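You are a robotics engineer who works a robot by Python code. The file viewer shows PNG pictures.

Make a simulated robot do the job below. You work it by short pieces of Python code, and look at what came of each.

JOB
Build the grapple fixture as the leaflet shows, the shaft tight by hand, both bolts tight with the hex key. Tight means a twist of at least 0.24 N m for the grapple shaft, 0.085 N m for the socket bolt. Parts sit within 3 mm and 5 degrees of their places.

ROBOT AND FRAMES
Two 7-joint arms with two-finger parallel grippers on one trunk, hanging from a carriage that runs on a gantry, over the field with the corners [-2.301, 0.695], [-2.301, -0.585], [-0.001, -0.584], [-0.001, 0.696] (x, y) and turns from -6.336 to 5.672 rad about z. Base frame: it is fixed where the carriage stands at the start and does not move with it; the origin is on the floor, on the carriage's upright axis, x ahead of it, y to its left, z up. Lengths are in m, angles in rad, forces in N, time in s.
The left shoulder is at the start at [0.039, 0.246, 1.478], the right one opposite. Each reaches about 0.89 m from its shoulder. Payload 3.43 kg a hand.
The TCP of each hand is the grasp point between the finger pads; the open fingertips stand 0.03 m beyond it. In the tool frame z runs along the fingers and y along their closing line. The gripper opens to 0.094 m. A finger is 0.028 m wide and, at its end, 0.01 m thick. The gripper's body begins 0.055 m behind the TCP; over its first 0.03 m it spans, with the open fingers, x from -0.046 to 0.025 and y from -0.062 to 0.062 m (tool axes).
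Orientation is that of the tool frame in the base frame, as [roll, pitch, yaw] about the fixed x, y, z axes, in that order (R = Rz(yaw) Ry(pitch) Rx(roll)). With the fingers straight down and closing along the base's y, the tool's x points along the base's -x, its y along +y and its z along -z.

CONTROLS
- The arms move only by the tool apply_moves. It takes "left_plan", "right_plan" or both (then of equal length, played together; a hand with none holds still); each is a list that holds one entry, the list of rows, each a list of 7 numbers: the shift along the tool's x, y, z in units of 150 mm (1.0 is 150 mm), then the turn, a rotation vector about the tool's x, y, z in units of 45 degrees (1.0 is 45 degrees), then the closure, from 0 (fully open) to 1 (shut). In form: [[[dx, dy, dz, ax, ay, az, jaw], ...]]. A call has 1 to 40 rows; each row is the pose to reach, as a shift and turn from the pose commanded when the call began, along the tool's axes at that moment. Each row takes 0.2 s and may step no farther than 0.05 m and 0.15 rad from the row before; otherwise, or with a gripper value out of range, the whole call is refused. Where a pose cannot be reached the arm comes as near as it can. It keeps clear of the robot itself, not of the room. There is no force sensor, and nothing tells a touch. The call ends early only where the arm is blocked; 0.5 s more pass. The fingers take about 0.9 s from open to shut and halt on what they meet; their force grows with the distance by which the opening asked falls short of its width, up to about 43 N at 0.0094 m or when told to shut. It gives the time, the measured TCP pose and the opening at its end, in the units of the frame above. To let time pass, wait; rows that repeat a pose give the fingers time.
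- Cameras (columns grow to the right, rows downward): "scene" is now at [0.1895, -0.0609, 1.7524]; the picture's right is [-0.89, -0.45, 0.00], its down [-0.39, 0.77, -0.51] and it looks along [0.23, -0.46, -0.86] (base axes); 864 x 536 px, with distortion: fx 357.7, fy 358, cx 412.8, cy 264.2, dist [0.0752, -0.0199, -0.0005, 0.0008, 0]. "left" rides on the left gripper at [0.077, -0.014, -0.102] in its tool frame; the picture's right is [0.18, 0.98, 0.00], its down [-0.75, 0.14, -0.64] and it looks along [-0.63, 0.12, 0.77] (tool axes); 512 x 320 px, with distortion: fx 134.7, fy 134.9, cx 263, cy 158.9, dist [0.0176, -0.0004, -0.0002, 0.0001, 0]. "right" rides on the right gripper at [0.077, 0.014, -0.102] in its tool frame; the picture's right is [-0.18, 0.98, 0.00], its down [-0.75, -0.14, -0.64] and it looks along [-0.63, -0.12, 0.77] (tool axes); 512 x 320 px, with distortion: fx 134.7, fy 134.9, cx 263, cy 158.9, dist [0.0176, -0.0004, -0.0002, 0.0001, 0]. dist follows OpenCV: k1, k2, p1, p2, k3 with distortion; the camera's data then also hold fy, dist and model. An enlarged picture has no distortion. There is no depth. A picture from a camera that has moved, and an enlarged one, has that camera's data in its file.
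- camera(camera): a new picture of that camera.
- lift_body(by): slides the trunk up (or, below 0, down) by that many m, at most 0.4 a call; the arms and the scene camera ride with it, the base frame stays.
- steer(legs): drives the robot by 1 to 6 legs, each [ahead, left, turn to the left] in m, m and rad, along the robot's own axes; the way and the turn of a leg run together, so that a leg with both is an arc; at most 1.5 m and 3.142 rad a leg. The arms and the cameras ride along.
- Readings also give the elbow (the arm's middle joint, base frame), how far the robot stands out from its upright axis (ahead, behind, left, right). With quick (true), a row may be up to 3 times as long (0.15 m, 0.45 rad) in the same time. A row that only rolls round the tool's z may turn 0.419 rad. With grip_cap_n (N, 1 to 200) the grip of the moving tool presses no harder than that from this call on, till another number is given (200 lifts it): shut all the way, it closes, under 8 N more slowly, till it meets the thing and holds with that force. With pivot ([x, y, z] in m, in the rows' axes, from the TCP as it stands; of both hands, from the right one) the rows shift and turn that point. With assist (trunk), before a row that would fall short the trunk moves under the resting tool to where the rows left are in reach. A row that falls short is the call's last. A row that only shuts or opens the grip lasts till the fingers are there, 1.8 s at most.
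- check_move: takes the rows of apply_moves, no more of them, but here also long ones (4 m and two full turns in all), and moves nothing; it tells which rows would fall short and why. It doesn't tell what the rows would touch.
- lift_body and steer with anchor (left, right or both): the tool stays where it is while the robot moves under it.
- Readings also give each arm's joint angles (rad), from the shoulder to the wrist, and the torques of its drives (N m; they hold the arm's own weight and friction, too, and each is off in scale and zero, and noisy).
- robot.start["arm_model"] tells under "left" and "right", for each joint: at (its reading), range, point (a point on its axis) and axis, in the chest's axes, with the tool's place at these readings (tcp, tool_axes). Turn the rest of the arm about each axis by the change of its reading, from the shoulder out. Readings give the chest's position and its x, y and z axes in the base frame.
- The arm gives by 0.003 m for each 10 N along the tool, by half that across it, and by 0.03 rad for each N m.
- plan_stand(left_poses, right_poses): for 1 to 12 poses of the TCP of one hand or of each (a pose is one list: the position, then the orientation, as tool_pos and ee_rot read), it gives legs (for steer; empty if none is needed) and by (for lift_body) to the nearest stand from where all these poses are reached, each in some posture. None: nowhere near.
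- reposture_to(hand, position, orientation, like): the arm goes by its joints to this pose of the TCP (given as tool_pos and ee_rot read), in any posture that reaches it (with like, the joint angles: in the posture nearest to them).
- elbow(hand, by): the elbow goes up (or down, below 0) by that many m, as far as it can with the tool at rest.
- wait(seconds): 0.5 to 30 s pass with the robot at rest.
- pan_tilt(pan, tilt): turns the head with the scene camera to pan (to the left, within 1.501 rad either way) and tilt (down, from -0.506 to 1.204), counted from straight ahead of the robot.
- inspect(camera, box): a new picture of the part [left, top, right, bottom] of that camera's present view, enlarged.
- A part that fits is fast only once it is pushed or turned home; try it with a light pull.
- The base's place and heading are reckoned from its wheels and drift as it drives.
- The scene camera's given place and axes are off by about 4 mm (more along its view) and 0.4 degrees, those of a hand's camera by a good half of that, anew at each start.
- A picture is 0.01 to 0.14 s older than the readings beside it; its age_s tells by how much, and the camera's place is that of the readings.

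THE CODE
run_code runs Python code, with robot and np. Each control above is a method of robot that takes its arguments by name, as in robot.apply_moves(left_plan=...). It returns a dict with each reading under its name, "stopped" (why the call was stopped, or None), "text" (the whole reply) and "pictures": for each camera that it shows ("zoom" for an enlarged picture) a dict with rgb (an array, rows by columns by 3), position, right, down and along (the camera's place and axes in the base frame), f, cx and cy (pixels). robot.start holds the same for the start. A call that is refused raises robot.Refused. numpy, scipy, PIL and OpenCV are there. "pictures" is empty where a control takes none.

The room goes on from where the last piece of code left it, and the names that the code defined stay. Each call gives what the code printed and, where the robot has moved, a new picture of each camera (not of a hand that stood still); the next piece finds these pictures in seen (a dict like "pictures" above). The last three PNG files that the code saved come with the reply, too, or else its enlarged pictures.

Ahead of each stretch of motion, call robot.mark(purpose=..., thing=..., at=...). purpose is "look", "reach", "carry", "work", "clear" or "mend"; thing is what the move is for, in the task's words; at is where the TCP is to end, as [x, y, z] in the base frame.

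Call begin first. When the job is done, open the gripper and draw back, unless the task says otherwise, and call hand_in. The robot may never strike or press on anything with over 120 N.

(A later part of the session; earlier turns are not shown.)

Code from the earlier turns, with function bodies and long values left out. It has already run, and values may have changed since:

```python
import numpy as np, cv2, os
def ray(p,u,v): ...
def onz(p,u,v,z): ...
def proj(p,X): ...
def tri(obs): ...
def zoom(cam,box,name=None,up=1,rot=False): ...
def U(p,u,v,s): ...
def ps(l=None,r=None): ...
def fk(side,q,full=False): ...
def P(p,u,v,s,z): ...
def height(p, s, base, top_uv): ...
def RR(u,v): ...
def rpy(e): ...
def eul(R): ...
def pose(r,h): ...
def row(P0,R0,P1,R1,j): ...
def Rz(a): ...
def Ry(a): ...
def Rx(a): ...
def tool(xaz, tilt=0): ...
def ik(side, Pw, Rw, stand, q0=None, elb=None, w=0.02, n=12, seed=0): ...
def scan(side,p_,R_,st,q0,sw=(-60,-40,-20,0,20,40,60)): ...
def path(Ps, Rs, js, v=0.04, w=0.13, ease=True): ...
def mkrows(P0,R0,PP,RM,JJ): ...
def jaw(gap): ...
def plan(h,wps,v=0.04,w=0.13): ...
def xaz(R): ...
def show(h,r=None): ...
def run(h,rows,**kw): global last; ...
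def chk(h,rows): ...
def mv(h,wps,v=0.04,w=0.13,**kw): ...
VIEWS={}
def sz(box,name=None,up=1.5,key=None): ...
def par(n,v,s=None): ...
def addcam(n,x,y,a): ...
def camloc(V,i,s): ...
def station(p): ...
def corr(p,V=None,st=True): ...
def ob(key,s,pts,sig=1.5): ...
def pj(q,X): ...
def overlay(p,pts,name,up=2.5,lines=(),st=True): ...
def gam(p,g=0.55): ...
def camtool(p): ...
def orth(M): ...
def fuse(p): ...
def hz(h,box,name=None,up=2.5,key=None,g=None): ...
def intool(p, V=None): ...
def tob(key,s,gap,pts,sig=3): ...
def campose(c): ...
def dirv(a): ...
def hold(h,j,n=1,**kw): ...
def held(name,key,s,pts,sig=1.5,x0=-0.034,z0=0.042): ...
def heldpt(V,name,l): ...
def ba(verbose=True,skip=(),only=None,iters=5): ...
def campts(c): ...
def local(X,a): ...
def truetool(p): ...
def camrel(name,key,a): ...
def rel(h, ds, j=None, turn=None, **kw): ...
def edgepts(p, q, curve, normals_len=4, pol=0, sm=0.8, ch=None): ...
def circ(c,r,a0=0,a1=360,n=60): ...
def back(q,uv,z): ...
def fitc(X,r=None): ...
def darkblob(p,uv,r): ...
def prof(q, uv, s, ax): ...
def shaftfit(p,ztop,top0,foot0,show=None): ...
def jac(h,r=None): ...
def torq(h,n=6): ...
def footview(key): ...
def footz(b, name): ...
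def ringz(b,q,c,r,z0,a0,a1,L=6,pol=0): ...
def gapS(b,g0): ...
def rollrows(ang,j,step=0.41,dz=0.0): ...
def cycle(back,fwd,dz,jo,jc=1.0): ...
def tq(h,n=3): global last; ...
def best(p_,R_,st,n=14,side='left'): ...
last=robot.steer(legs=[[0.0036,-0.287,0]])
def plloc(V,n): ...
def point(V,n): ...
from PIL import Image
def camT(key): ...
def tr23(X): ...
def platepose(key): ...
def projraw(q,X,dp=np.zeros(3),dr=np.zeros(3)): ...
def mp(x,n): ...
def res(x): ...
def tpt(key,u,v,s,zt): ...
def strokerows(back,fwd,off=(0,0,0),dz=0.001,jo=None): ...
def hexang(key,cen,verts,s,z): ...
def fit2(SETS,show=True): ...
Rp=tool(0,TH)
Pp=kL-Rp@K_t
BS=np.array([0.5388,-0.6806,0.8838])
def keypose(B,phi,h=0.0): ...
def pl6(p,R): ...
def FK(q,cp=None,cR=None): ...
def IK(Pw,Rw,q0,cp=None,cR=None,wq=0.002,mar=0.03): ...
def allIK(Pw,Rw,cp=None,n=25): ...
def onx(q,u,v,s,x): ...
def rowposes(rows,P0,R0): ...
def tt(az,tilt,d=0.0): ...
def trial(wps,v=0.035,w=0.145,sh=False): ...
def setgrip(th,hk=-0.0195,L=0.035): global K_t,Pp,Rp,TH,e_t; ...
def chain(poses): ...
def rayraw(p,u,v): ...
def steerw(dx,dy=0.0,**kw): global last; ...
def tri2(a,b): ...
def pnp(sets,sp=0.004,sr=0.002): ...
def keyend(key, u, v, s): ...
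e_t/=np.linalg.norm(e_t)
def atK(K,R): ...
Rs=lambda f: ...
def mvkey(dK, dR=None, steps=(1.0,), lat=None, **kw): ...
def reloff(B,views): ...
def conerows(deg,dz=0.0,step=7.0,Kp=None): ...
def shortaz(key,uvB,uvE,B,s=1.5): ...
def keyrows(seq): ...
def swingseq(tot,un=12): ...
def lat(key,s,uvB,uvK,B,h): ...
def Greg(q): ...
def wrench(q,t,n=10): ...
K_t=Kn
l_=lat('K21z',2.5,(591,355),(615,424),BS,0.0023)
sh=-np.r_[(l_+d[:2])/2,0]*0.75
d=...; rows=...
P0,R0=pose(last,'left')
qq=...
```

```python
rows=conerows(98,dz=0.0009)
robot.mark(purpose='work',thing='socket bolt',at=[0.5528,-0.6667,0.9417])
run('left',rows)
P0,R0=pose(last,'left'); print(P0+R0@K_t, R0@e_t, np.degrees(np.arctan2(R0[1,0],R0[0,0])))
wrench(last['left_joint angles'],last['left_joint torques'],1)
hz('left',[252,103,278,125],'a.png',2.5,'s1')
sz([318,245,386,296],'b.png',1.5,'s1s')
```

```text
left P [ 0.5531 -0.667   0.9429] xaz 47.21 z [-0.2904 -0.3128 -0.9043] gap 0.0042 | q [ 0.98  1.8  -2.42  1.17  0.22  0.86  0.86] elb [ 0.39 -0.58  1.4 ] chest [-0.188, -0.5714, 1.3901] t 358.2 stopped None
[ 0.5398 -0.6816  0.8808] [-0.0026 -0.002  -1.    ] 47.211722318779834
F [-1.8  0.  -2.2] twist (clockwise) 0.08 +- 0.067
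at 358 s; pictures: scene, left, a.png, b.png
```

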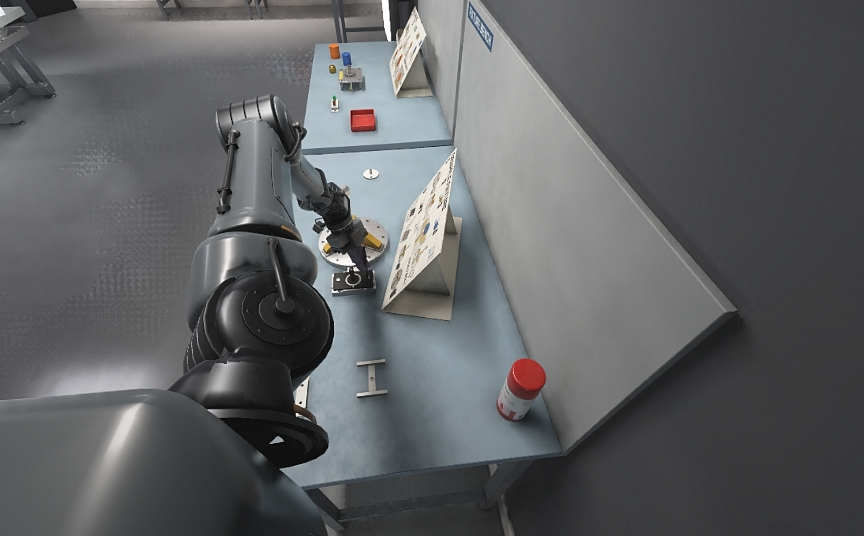

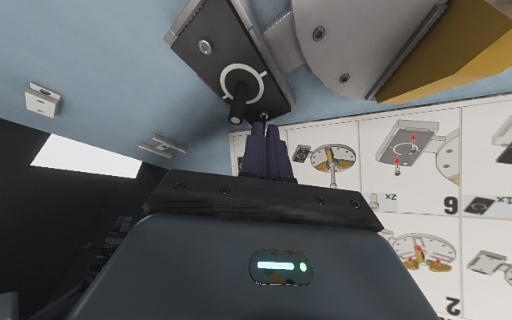

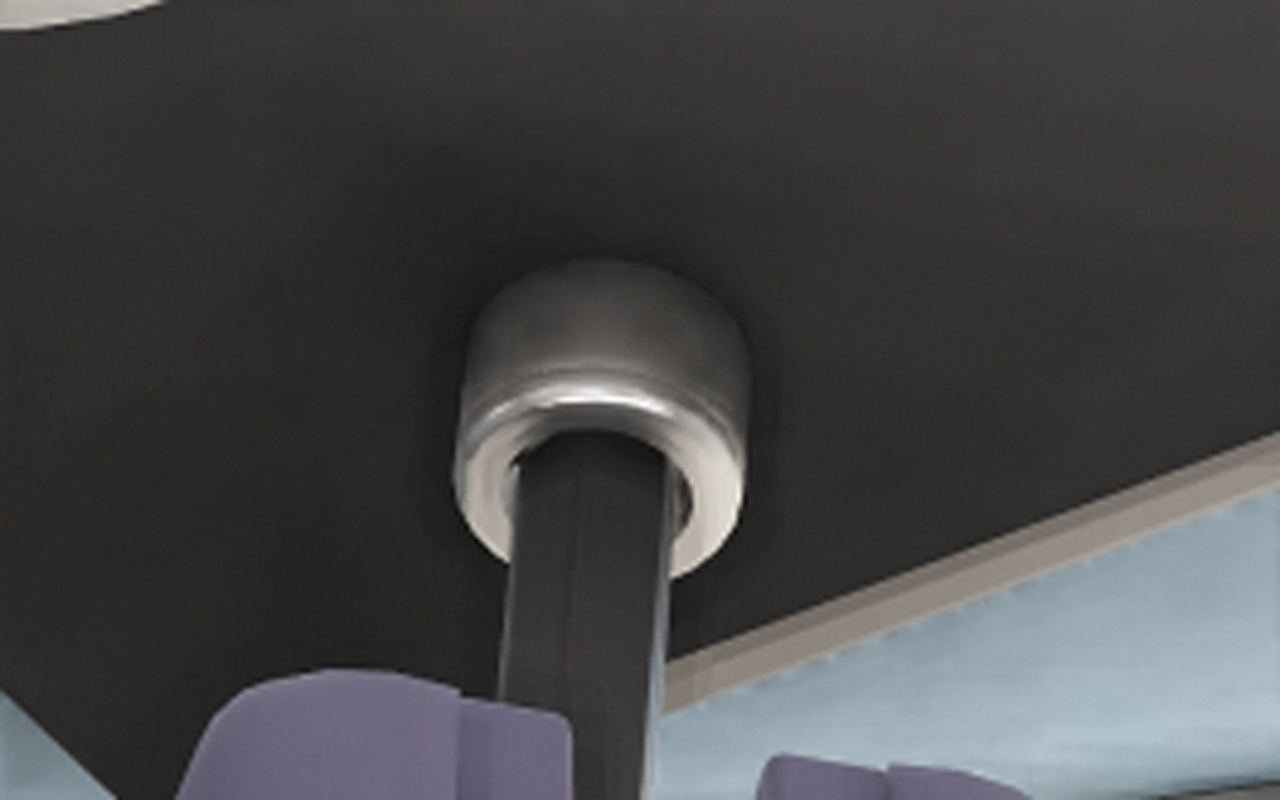

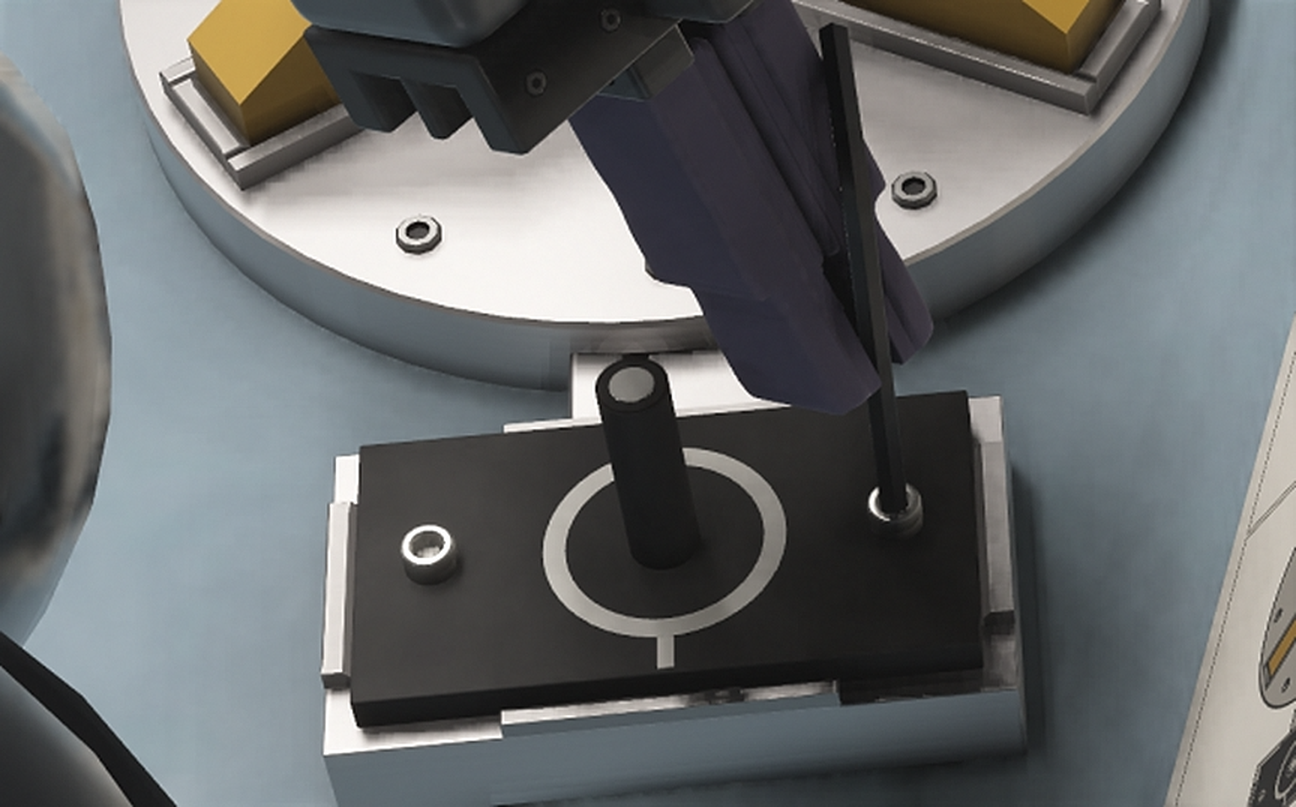

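```python
rows=keyrows(swingseq(81,17)); x=chk('left',rows)
P0,R0=pose(last,'left'); pe=rowposes(rows,P0,R0)[-1][0]; print(pe)
robot.mark(purpose='work',thing='socket bolt',at=[float(v) for v in pe])
run('left',rows)
P0,R0=pose(last,'left'); print(P0+R0@K_t, R0@e_t, np.degrees(np.arctan2(R0[1,0],R0[0,0])))
hz('left',[252,103,278,125],'a.png',2.5,'s2')
sz([358,266,376,284],'b.png',1.0,'s2s')
```

```text
12 rows: every row is in reach
[ 0.5278 -0.6662  0.953 ]
left P [ 0.5269 -0.6663  0.9527] xaz 128.57 z [ 0.256  -0.3348 -0.9068] gap 0.0042 | q [ 1.2   2.19 -2.28  1.74 -0.12 -0.02  1.8 ] elb [ 0.35 -0.47  1.44] chest [-0.1883, -0.5714, 1.39] t 360.9 stopped None
[ 0.5387 -0.6817  0.8905] [-0.0078 -0.0027 -1.    ] 128.57172922735674
at 361 s; pictures: scene, left, a.png, b.png
```

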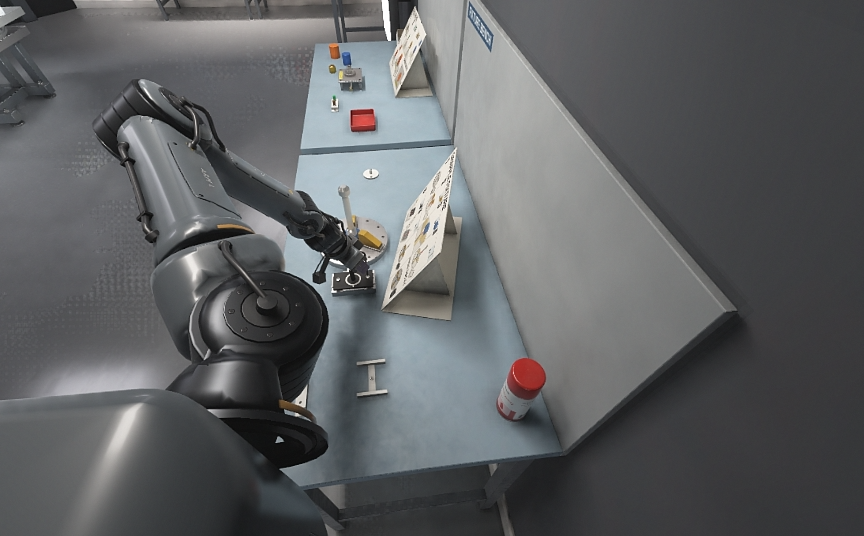

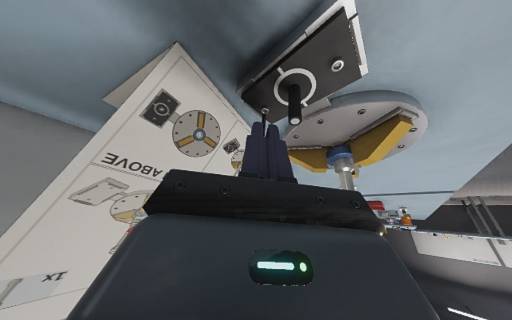

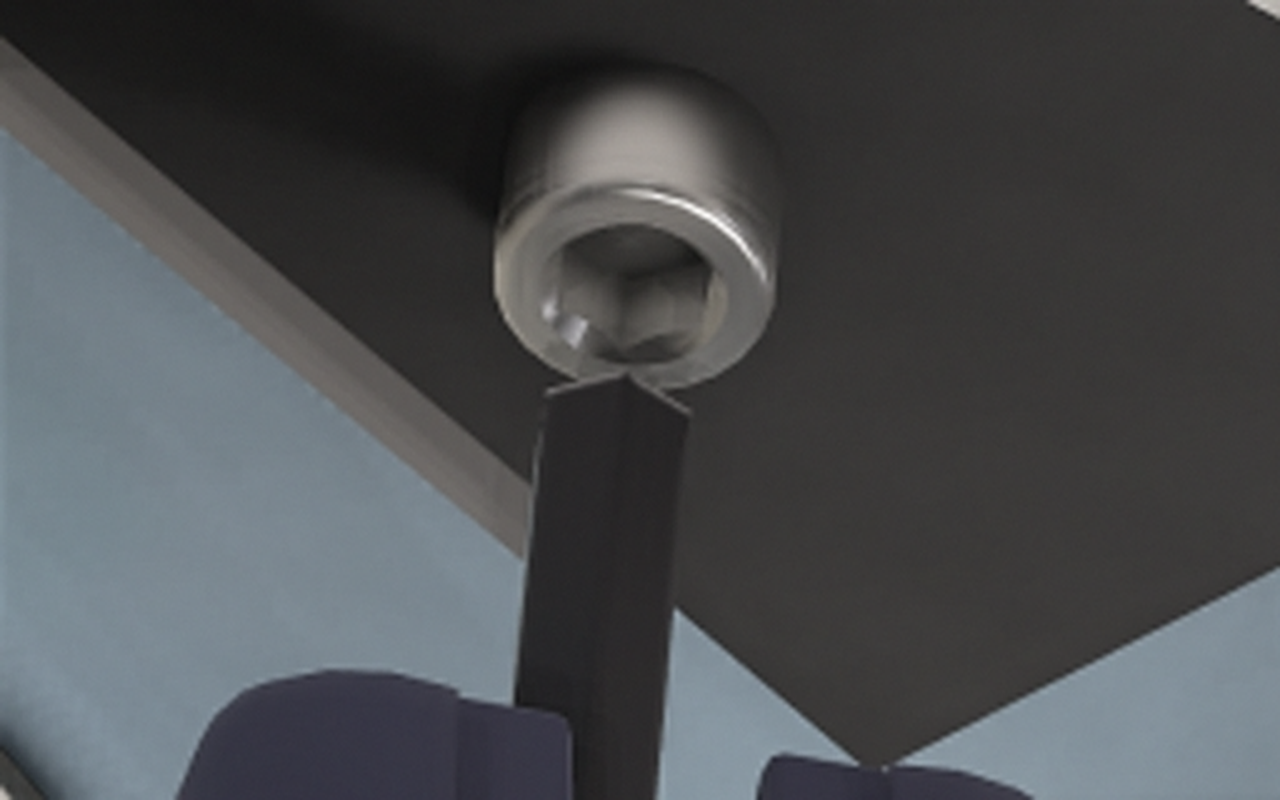

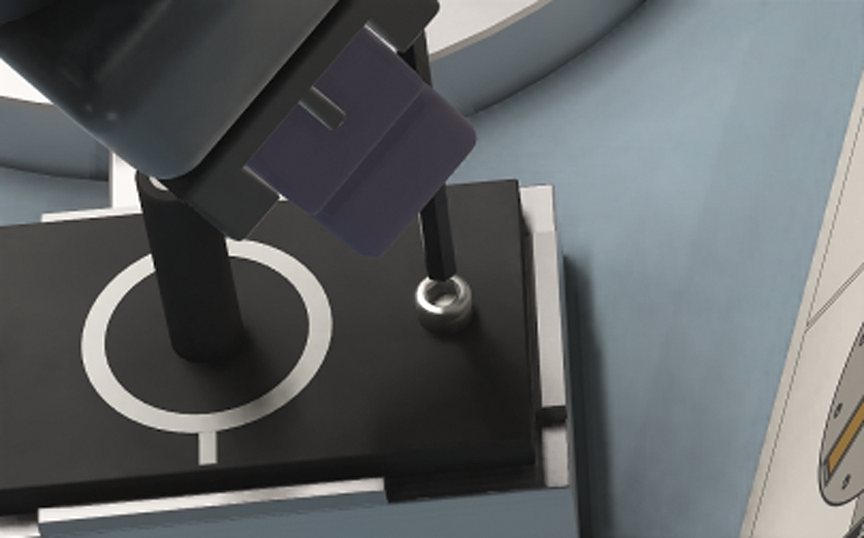

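```python
print(VIEWS['s2s']['rgb'].shape)
im=Image.fromarray(gam(VIEWS['s2'],0.6)['rgb']).crop((180,50,330,200)).resize((900,900),Image.LANCZOS); im.save('a.png')
im=Image.fromarray(gam(VIEWS['s2s'],0.6)['rgb']).crop((395,235,495,345)).resize((900,990),Image.LANCZOS); im.save('b.png')
d=reloff(BS,[('s2',2.5,(635,290),(612,433),1.0),('s2s',1.0,(443,296),(442,273),0.5)])
for h in (0.006,0.0067,0.0075): print(h,lat('s2',2.5,(635,290),(612,433),BS,h)*1000)
```

```text
(538, 864, 3)
key end - head top (mm) [ 0.03 -0.48  6.31] res [ 0.  0. -0.  0.]
0.006 [ 0.2496 -0.6974]
0.0067 [-0.2487 -0.203 ]
0.0075 [-0.8181  0.362 ]
at 361 s; pictures: a.png, b.png
```

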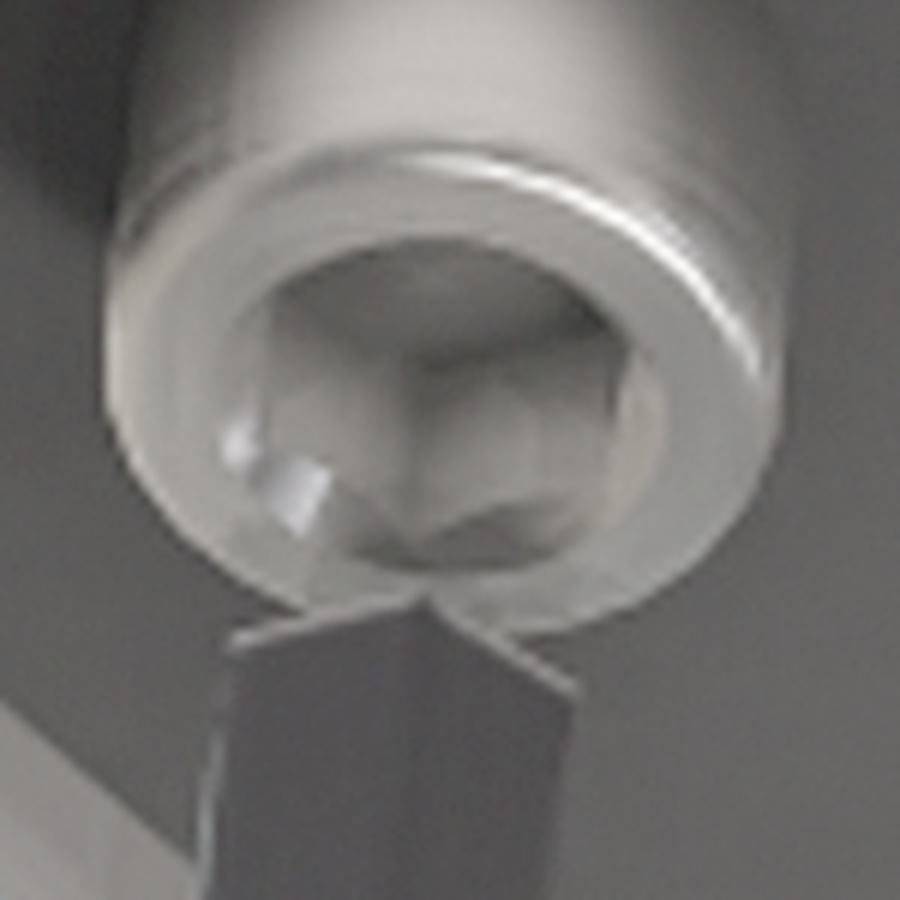

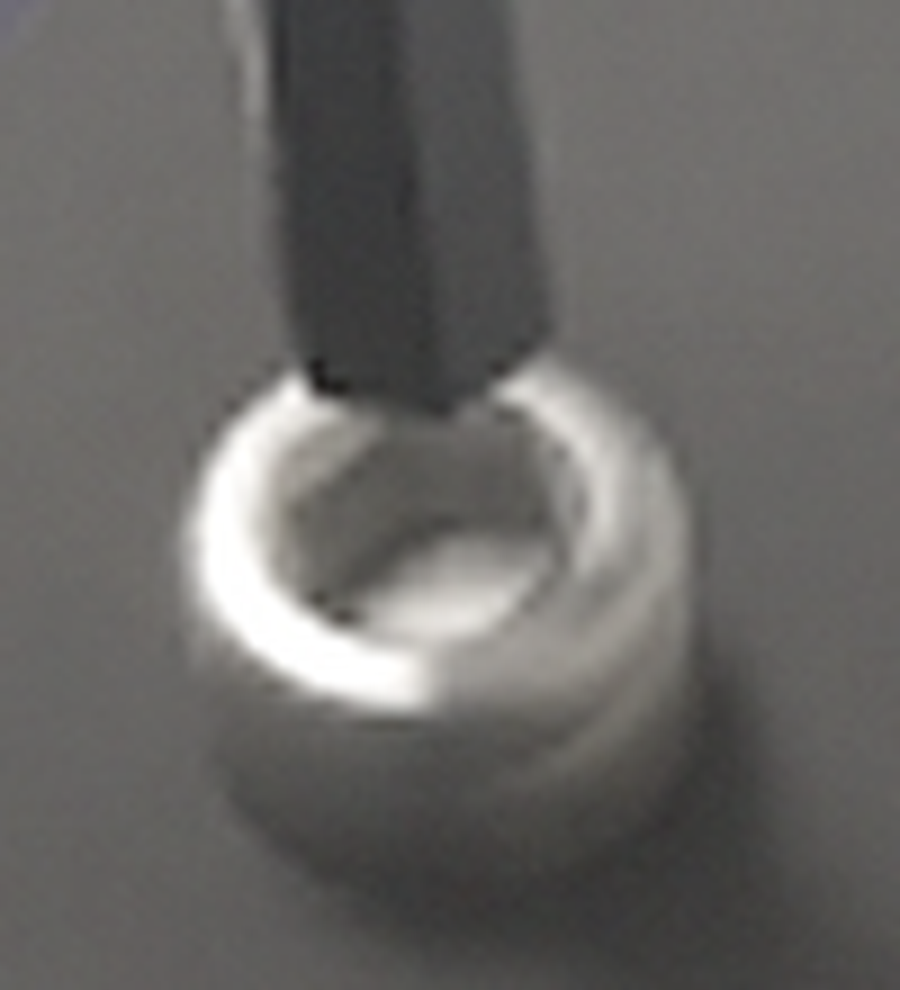

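```python
c6=lambda u,v:((180+u/6)*2.5,(50+v/6)*2.5)
hexang('s2',c6(443,405),[c6(412,545),c6(612,490),c6(265,450)],2.5,BS[2]-0.0003)
v1,v2,v3=map(np.array,(c6(228,642),c6(427,592),c6(580,693))); ck=v1+v3-v2; print(ck)
hexang('s2',ck,[v1,v2,v3],2.5,BS[2]+0.0065)
c9=lambda u,v:(395+u/9,235+v/9)
d=reloff(BS,[('s2',2.5,c6(443,398),ck,1.0),('s2s',1.0,c9(435,535),c9(420,325),0.5)])
```

```text
centre [ 0.5389 -0.6826  0.8835] verts [[-50.621, 0.0028], [17.7197, 0.0029], [-109.1895, 0.0028]] vertex azimuth mod 60: 12.6
[608.75   434.5833]
centre [ 0.5384 -0.6827  0.8903] verts [[-171.3342, 0.0028], [126.194, 0.0031], [71.4652, 0.0031]] vertex azimuth mod 60: 8.8
key end - head top (mm) [-0.2  -0.38  6.6 ] res [ 0.01  0.01 -0.    0.03]
at 361 s; pictures: none, as the robot has not moved
```

```python
sh=[0.0001,0.0002,0]
rows=keyrows([(-3,-0.0035,sh),(-3,-0.006,sh),(-3,-0.008,sh),(-3,-0.0098,sh)])
run('left',rows)
P0,R0=pose(last,'left'); print(P0+R0@K_t, R0@e_t, np.degrees(np.arctan2(R0[1,0],R0[0,0])))
wrench(last['left_joint angles'],last['left_joint torques'],1)
hz('left',[252,103,278,125],'a.png',2.5,'s3')
sz([358,266,376,284],'b.png',1.0,'s3s')
```

```text
left P [ 0.5257 -0.6665  0.9427] xaz 130.98 z [ 0.2718 -0.3245 -0.906 ] gap 0.0042 | q [ 1.22  2.18 -2.3   1.74 -0.11 -0.06  1.84] elb [ 0.36 -0.47  1.43] chest [-0.1887, -0.5711, 1.3879] t 361.9 stopped None
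[ 0.5382 -0.6814  0.8805] [-0.0057 -0.0039 -1.    ] 130.97815196690618
F [0.4 0.7 1. ] twist (clockwise) 0.123 +- 0.066
at 362 s; pictures: scene, left, a.png, b.png
```

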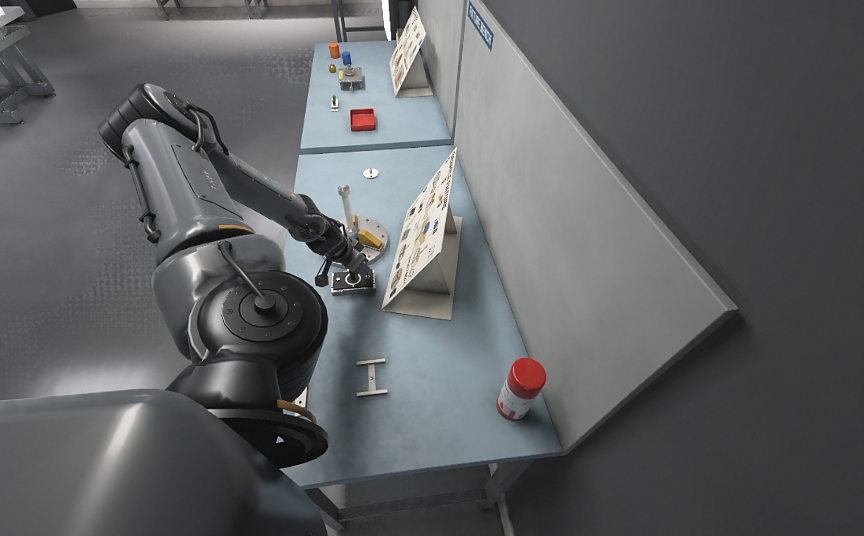

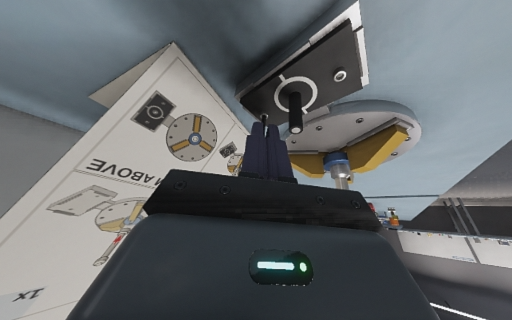

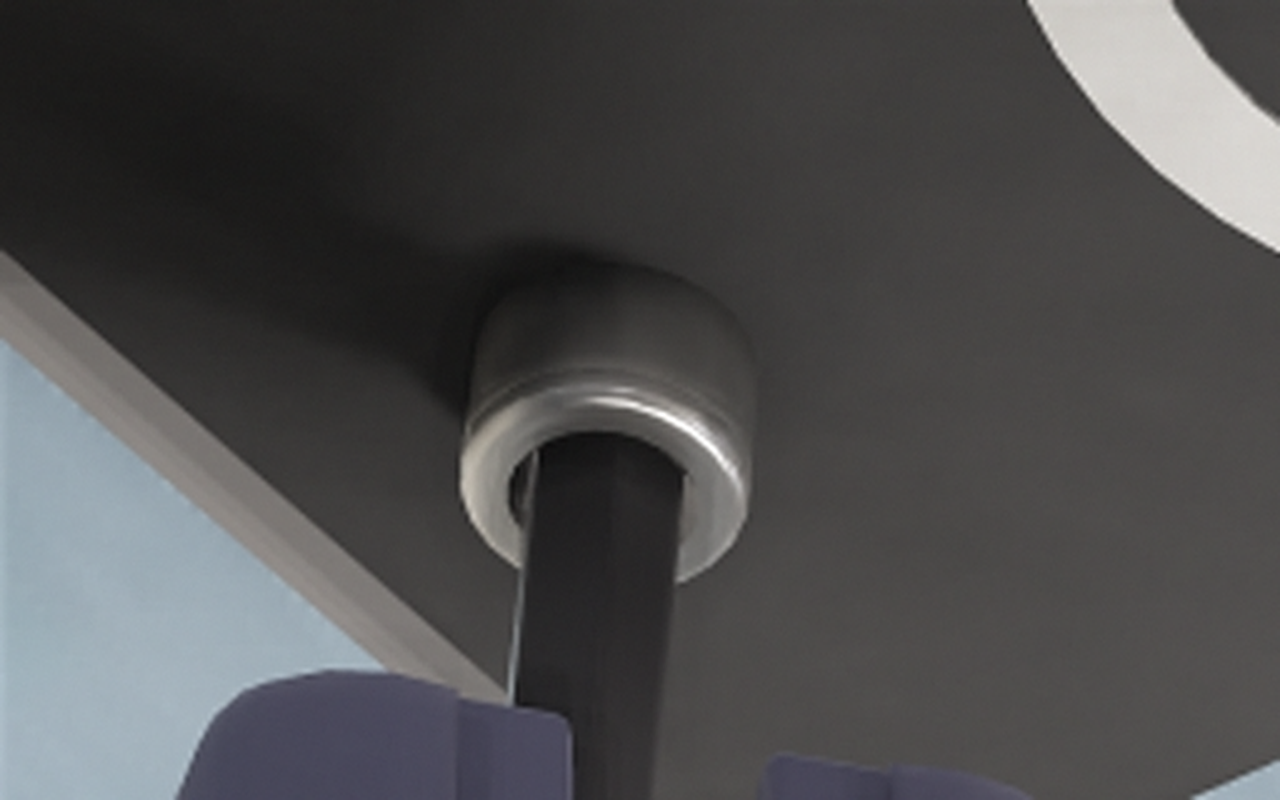

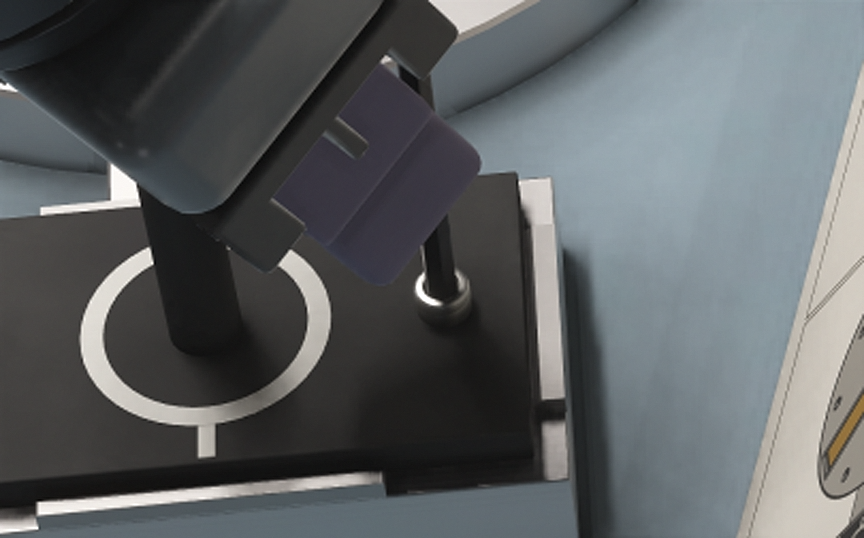

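```python
rows=conerows(82,dz=0.0009); x=chk('left',rows)
P0,R0=pose(last,'left'); pe=rowposes(rows,P0,R0)[-1][0]
robot.mark(purpose='work',thing='socket bolt',at=[float(v) for v in pe])
run('left',rows)
P0,R0=pose(last,'left'); print(P0+R0@K_t, R0@e_t, np.degrees(np.arctan2(R0[1,0],R0[0,0])))
hz('left',[252,103,278,125],'a.png',2.5,'s4')
sz([318,245,386,296],'b.png',1.5,'s4s')
T=tq('left',7); wrench(last['left_joint angles'],T.mean(0),8)
```

```text
12 rows: every row is in reach
left P [ 0.5529 -0.667   0.9418] xaz 49.27 z [-0.2734 -0.3338 -0.9021] gap 0.0041 | q [ 0.99  1.83 -2.42  1.19  0.22  0.83  0.89] elb [ 0.39 -0.57  1.4 ] chest [-0.1882, -0.5715, 1.388] t 364.7 stopped None
[ 0.5405 -0.6827  0.8798] [ 0.0019 -0.0125 -0.9999] 49.2743703812508
t7 [-0.2  -0.07 -0.13 -0.2  -0.13 -0.18 -0.11 -0.21] mean [-4.84 11.57  0.29 -2.76 -0.17  0.75 -0.15]
F [-2.1  3.  -2.9] twist (clockwise) 0.196 +- 0.026
at 368 s; pictures: scene, left, a.png, b.png
```

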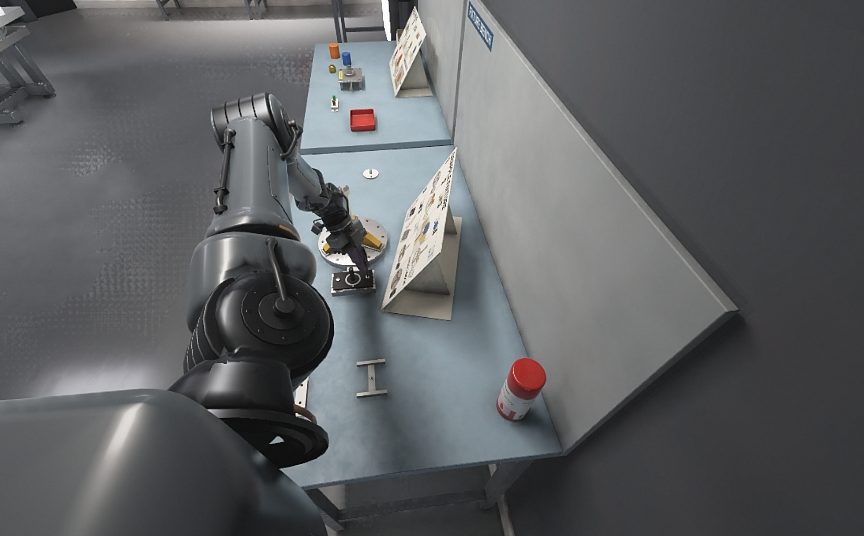

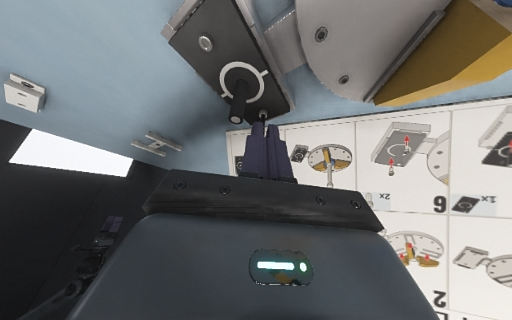

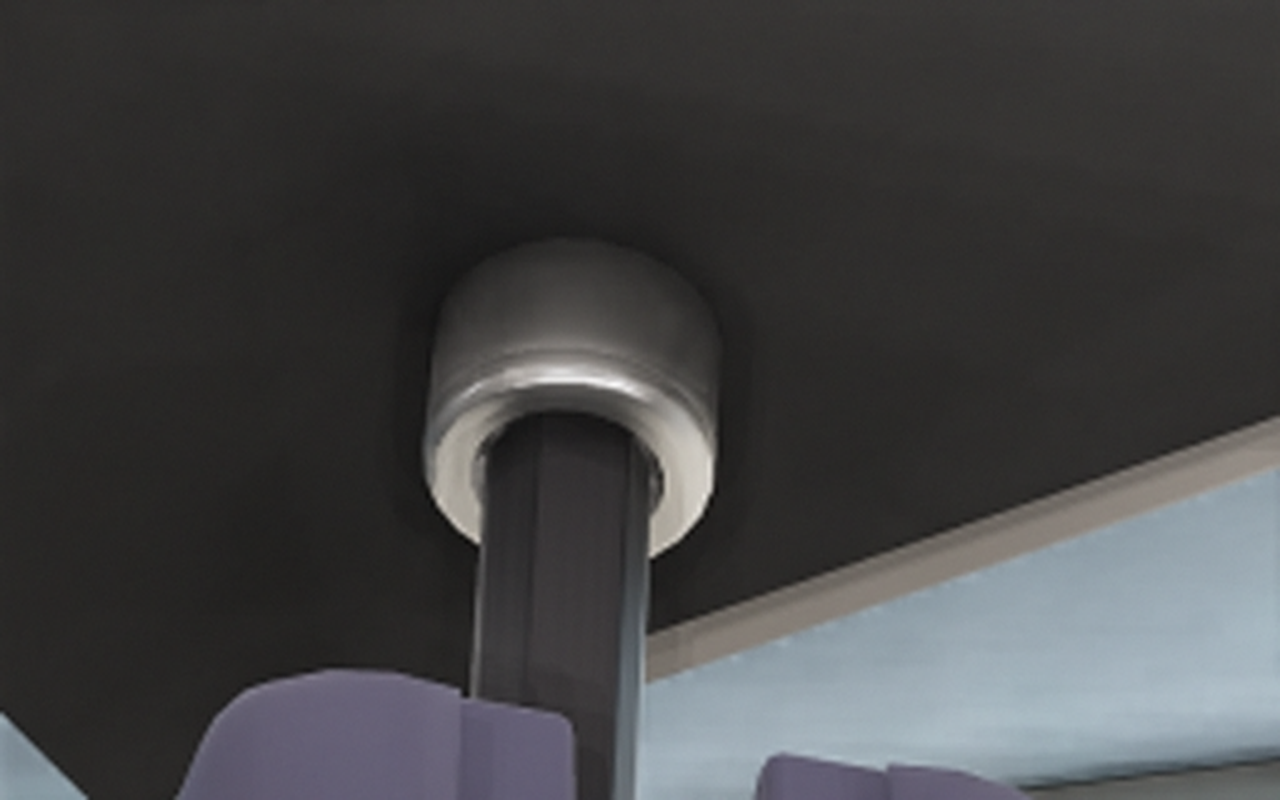

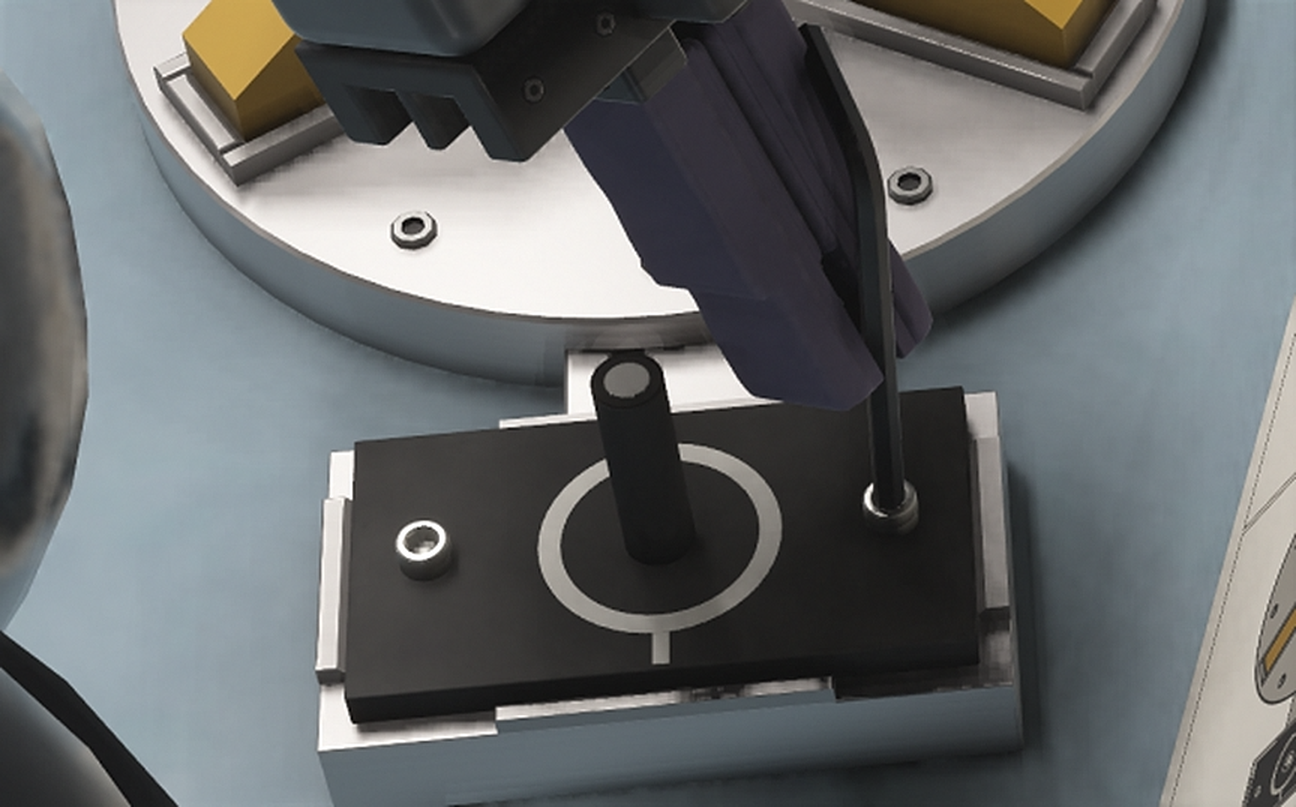

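```python
print(Pp,Rp)
rows1=keyrows([(-8,0),(-16,0),(-22,0.001),(-22,0.005),(-22,0.015),(-22,0.035),(-20,0.06),(-14,0.07)])
P0,R0=pose(last,'left'); qq=np.array(last['left_joint angles'])
for p,R in rowposes(rows1,P0,R0):
    qq,e=IK(p,R,qq); print(np.round(p,3),np.round(qq,2),round(e,4))
P1,R1=p,R
for dx in (0.3,):
    print('dx',dx); q2=qq.copy()
    Ps,Rs,js=path([P1,Pp+[dx,0,0.05]],[R1,tool(0,65)],[1,1],0.035,0.145)
    for p,R in zip(Ps,Rs):
        q2,e=IK(p,R,q2); print(np.round(p-[dx,0,0],3),np.round(q2,2),round(e,4),'K',np.round(p+R@K_t-[dx,0,0],3))
print([ (j['range']) for j in robot.start['arm_model']['left']['joints']] if 'joints' in robot.start['arm_model']['left'] else robot.start['arm_model']['left'].keys())
```

```text
[ 0.2403 -0.663   0.8842] [[ 0.4226  0.      0.9063]
 [ 0.     -1.      0.    ]
 [ 0.9063  0.     -0.4226]]
[ 0.551 -0.666  0.942] [ 1.03  1.87 -2.42  1.24  0.2   0.77  0.97] 0.0
[ 0.548 -0.664  0.942] [ 1.05  1.91 -2.41  1.3   0.17  0.69  1.05] 0.0
[ 0.546 -0.664  0.943] [ 1.07  1.95 -2.4   1.35  0.15  0.63  1.11] 0.0
[ 0.546 -0.664  0.947] [ 1.05  1.96 -2.38  1.36  0.14  0.63  1.11] 0.0
[ 0.546 -0.664  0.957] [ 1.01  1.98 -2.32  1.38  0.12  0.64  1.1 ] 0.0
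[ 0.546 -0.663  0.977] [ 0.94  2.02 -2.23  1.43  0.09  0.65  1.09] 0.0
[ 0.547 -0.663  1.002] [ 0.85  2.07 -2.13  1.46  0.06  0.68  1.06] 0.0
[ 0.549 -0.664  1.012] [ 0.79  2.06 -2.09  1.44  0.06  0.75  0.98] 0.0
dx 0.3
[ 0.248 -0.664  1.008] [ 0.72  2.06 -2.03  1.48  0.03  0.67  0.93] 0.0 K [ 0.243 -0.679  0.945]
[ 0.248 -0.664  1.002] [ 0.63  2.06 -1.96  1.56 -0.02  0.52  0.84] 0.0 K [ 0.249 -0.675  0.938]
[ 0.247 -0.664  0.996] [ 0.57  2.06 -1.89  1.62 -0.08  0.37  0.76] 0.0 K [ 0.254 -0.671  0.932]
[ 0.246 -0.664  0.99 ] [ 0.52  2.06 -1.84  1.68 -0.12  0.21  0.69] 0.0 K [ 0.26  -0.667  0.927]
[ 0.246 -0.664  0.984] [ 0.48  2.05 -1.79  1.74 -0.17  0.05  0.63] 0.0 K [ 0.266 -0.664  0.922]
[ 0.245 -0.664  0.978] [ 0.45  2.03 -1.76  1.79 -0.21 -0.12  0.57] 0.0 K [ 0.272 -0.661  0.919]
[ 0.244 -0.663  0.972] [ 0.42  2.   -1.74  1.82 -0.24 -0.29  0.52] 0.0 K [ 0.278 -0.659  0.916]
[ 0.244 -0.663  0.966] [ 0.4   1.95 -1.72  1.85 -0.27 -0.46  0.47] 0.0 K [ 0.284 -0.658  0.915]
[ 0.243 -0.663  0.96 ] [ 0.39  1.91 -1.71  1.87 -0.3  -0.63  0.42] 0.0 K [ 0.289 -0.658  0.914]
[ 0.242 -0.663  0.954] [ 0.37  1.85 -1.71  1.87 -0.32 -0.79  0.38] 0.0 K [ 0.293 -0.658  0.913]
[ 0.242 -0.663  0.948] [ 0.35  1.78 -1.71  1.86 -0.34 -0.95  0.34] 0.0 K [ 0.297 -0.659  0.913]
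[ 0.241 -0.663  0.942] [ 0.33  1.71 -1.72  1.83 -0.35 -1.11  0.29] 0.0 K [ 0.3   -0.66   0.914]
[ 0.241 -0.663  0.937] [ 0.32  1.65 -1.73  1.8  -0.36 -1.23  0.25] 0.0 K [ 0.302 -0.662  0.914]
[ 0.24  -0.663  0.934] [ 0.31  1.62 -1.73  1.78 -0.35 -1.29  0.23] 0.0 K [ 0.303 -0.663  0.915]
dict_keys(['at', 'range', 'point', 'axis', 'slides', 'tcp', 'tool_axes'])
at 368 s; pictures: none, as the robot has not moved
```

```python
rows1=keyrows([(-8,0),(-16,0),(-22,0.001),(-22,0.005),(-22,0.015),(-21,0.035),(-16,0.058),(-10,0.068)])
x=chk('left',rows1)
robot.mark(purpose='carry',thing='hex key',at=[float(v) for v in Pp])
run('left',rows1)
hz('left',[240,85,290,130],'a.png',2.0,'s5')
sz([318,235,386,296],'b.png',1.5,'s5s')
```

```text
8 rows: every row is in reach
left P [ 0.548  -0.6625  1.0087] xaz 59.01 z [-0.2224 -0.3654 -0.9039] gap 0.0042 | q [ 0.77  2.03 -2.08  1.4   0.06  0.79  0.93] elb [ 0.38 -0.54  1.47] chest [-0.188, -0.5707, 1.3877] t 370.3 stopped None
at 370 s; pictures: scene, left, a.png, b.png
```

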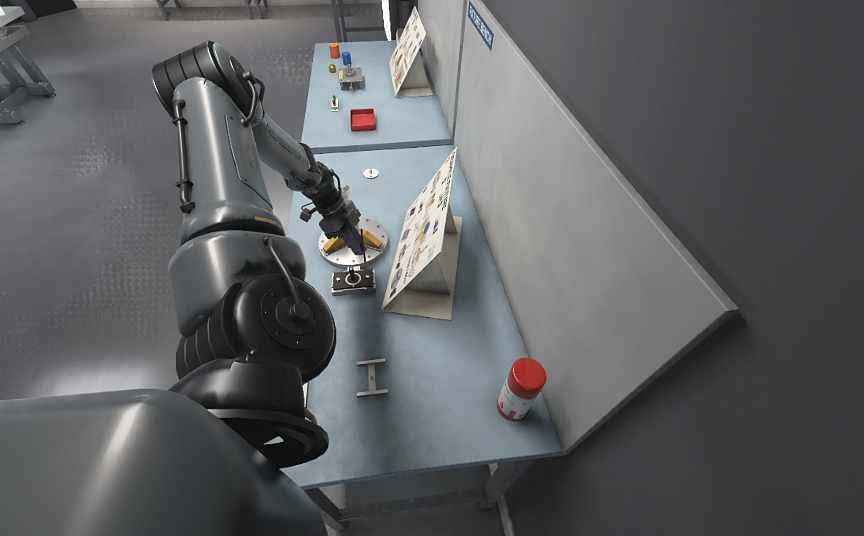

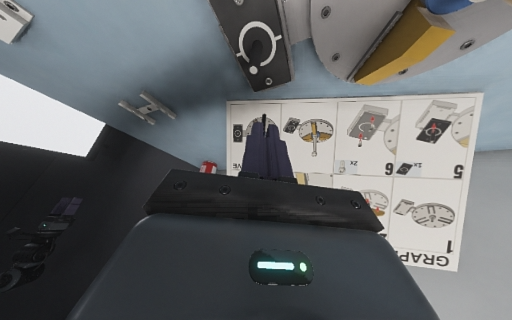

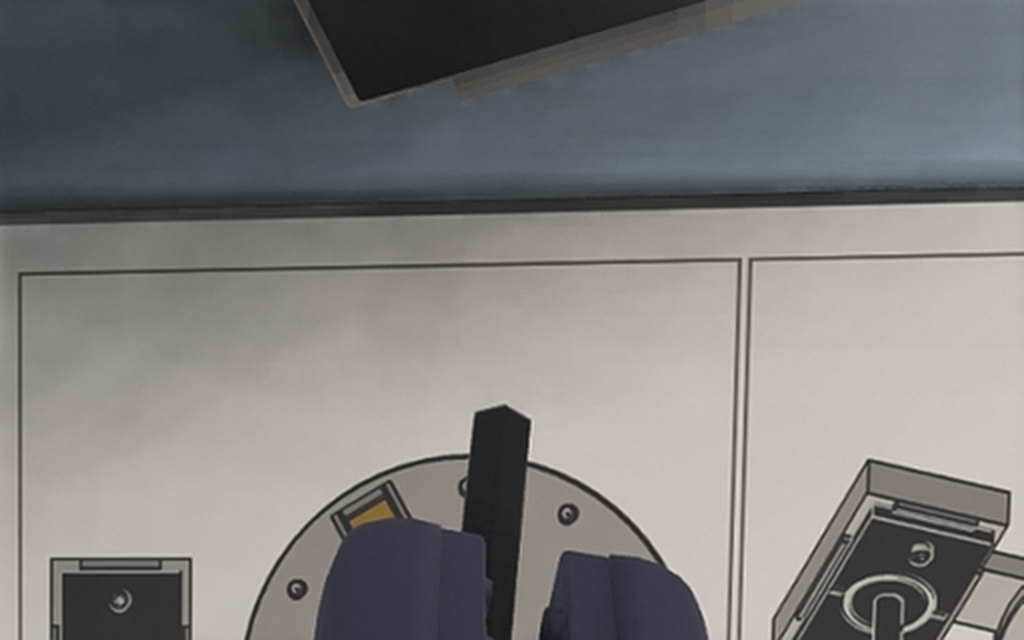

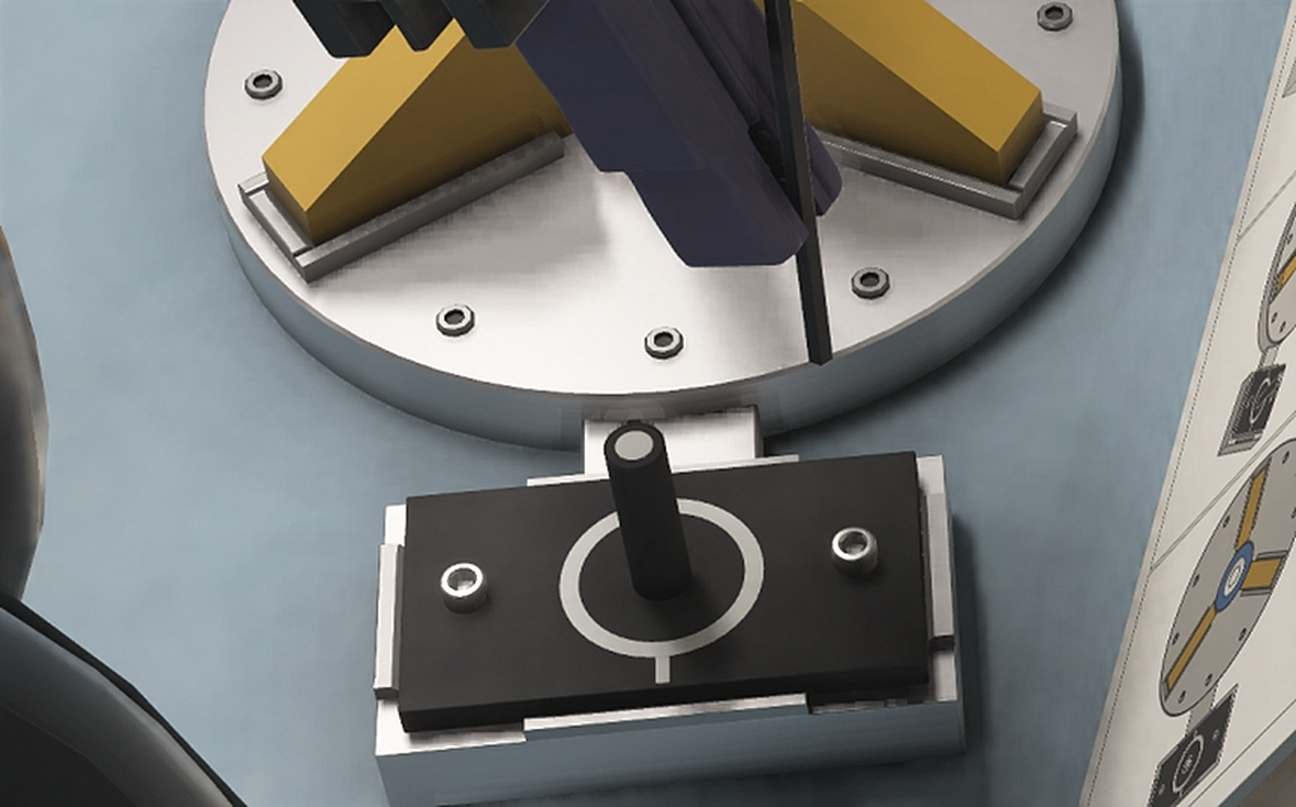

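```python
hz('left',[259,72,279,90],'a.png',2.5,'s6')
hz('left',[222,92,490,275],'b.png',2.5,'s7')
hz('left',[283,98,400,175],'c.png',2.5,'s8')
```

```text
at 370 s; pictures: a.png, b.png, c.png
```

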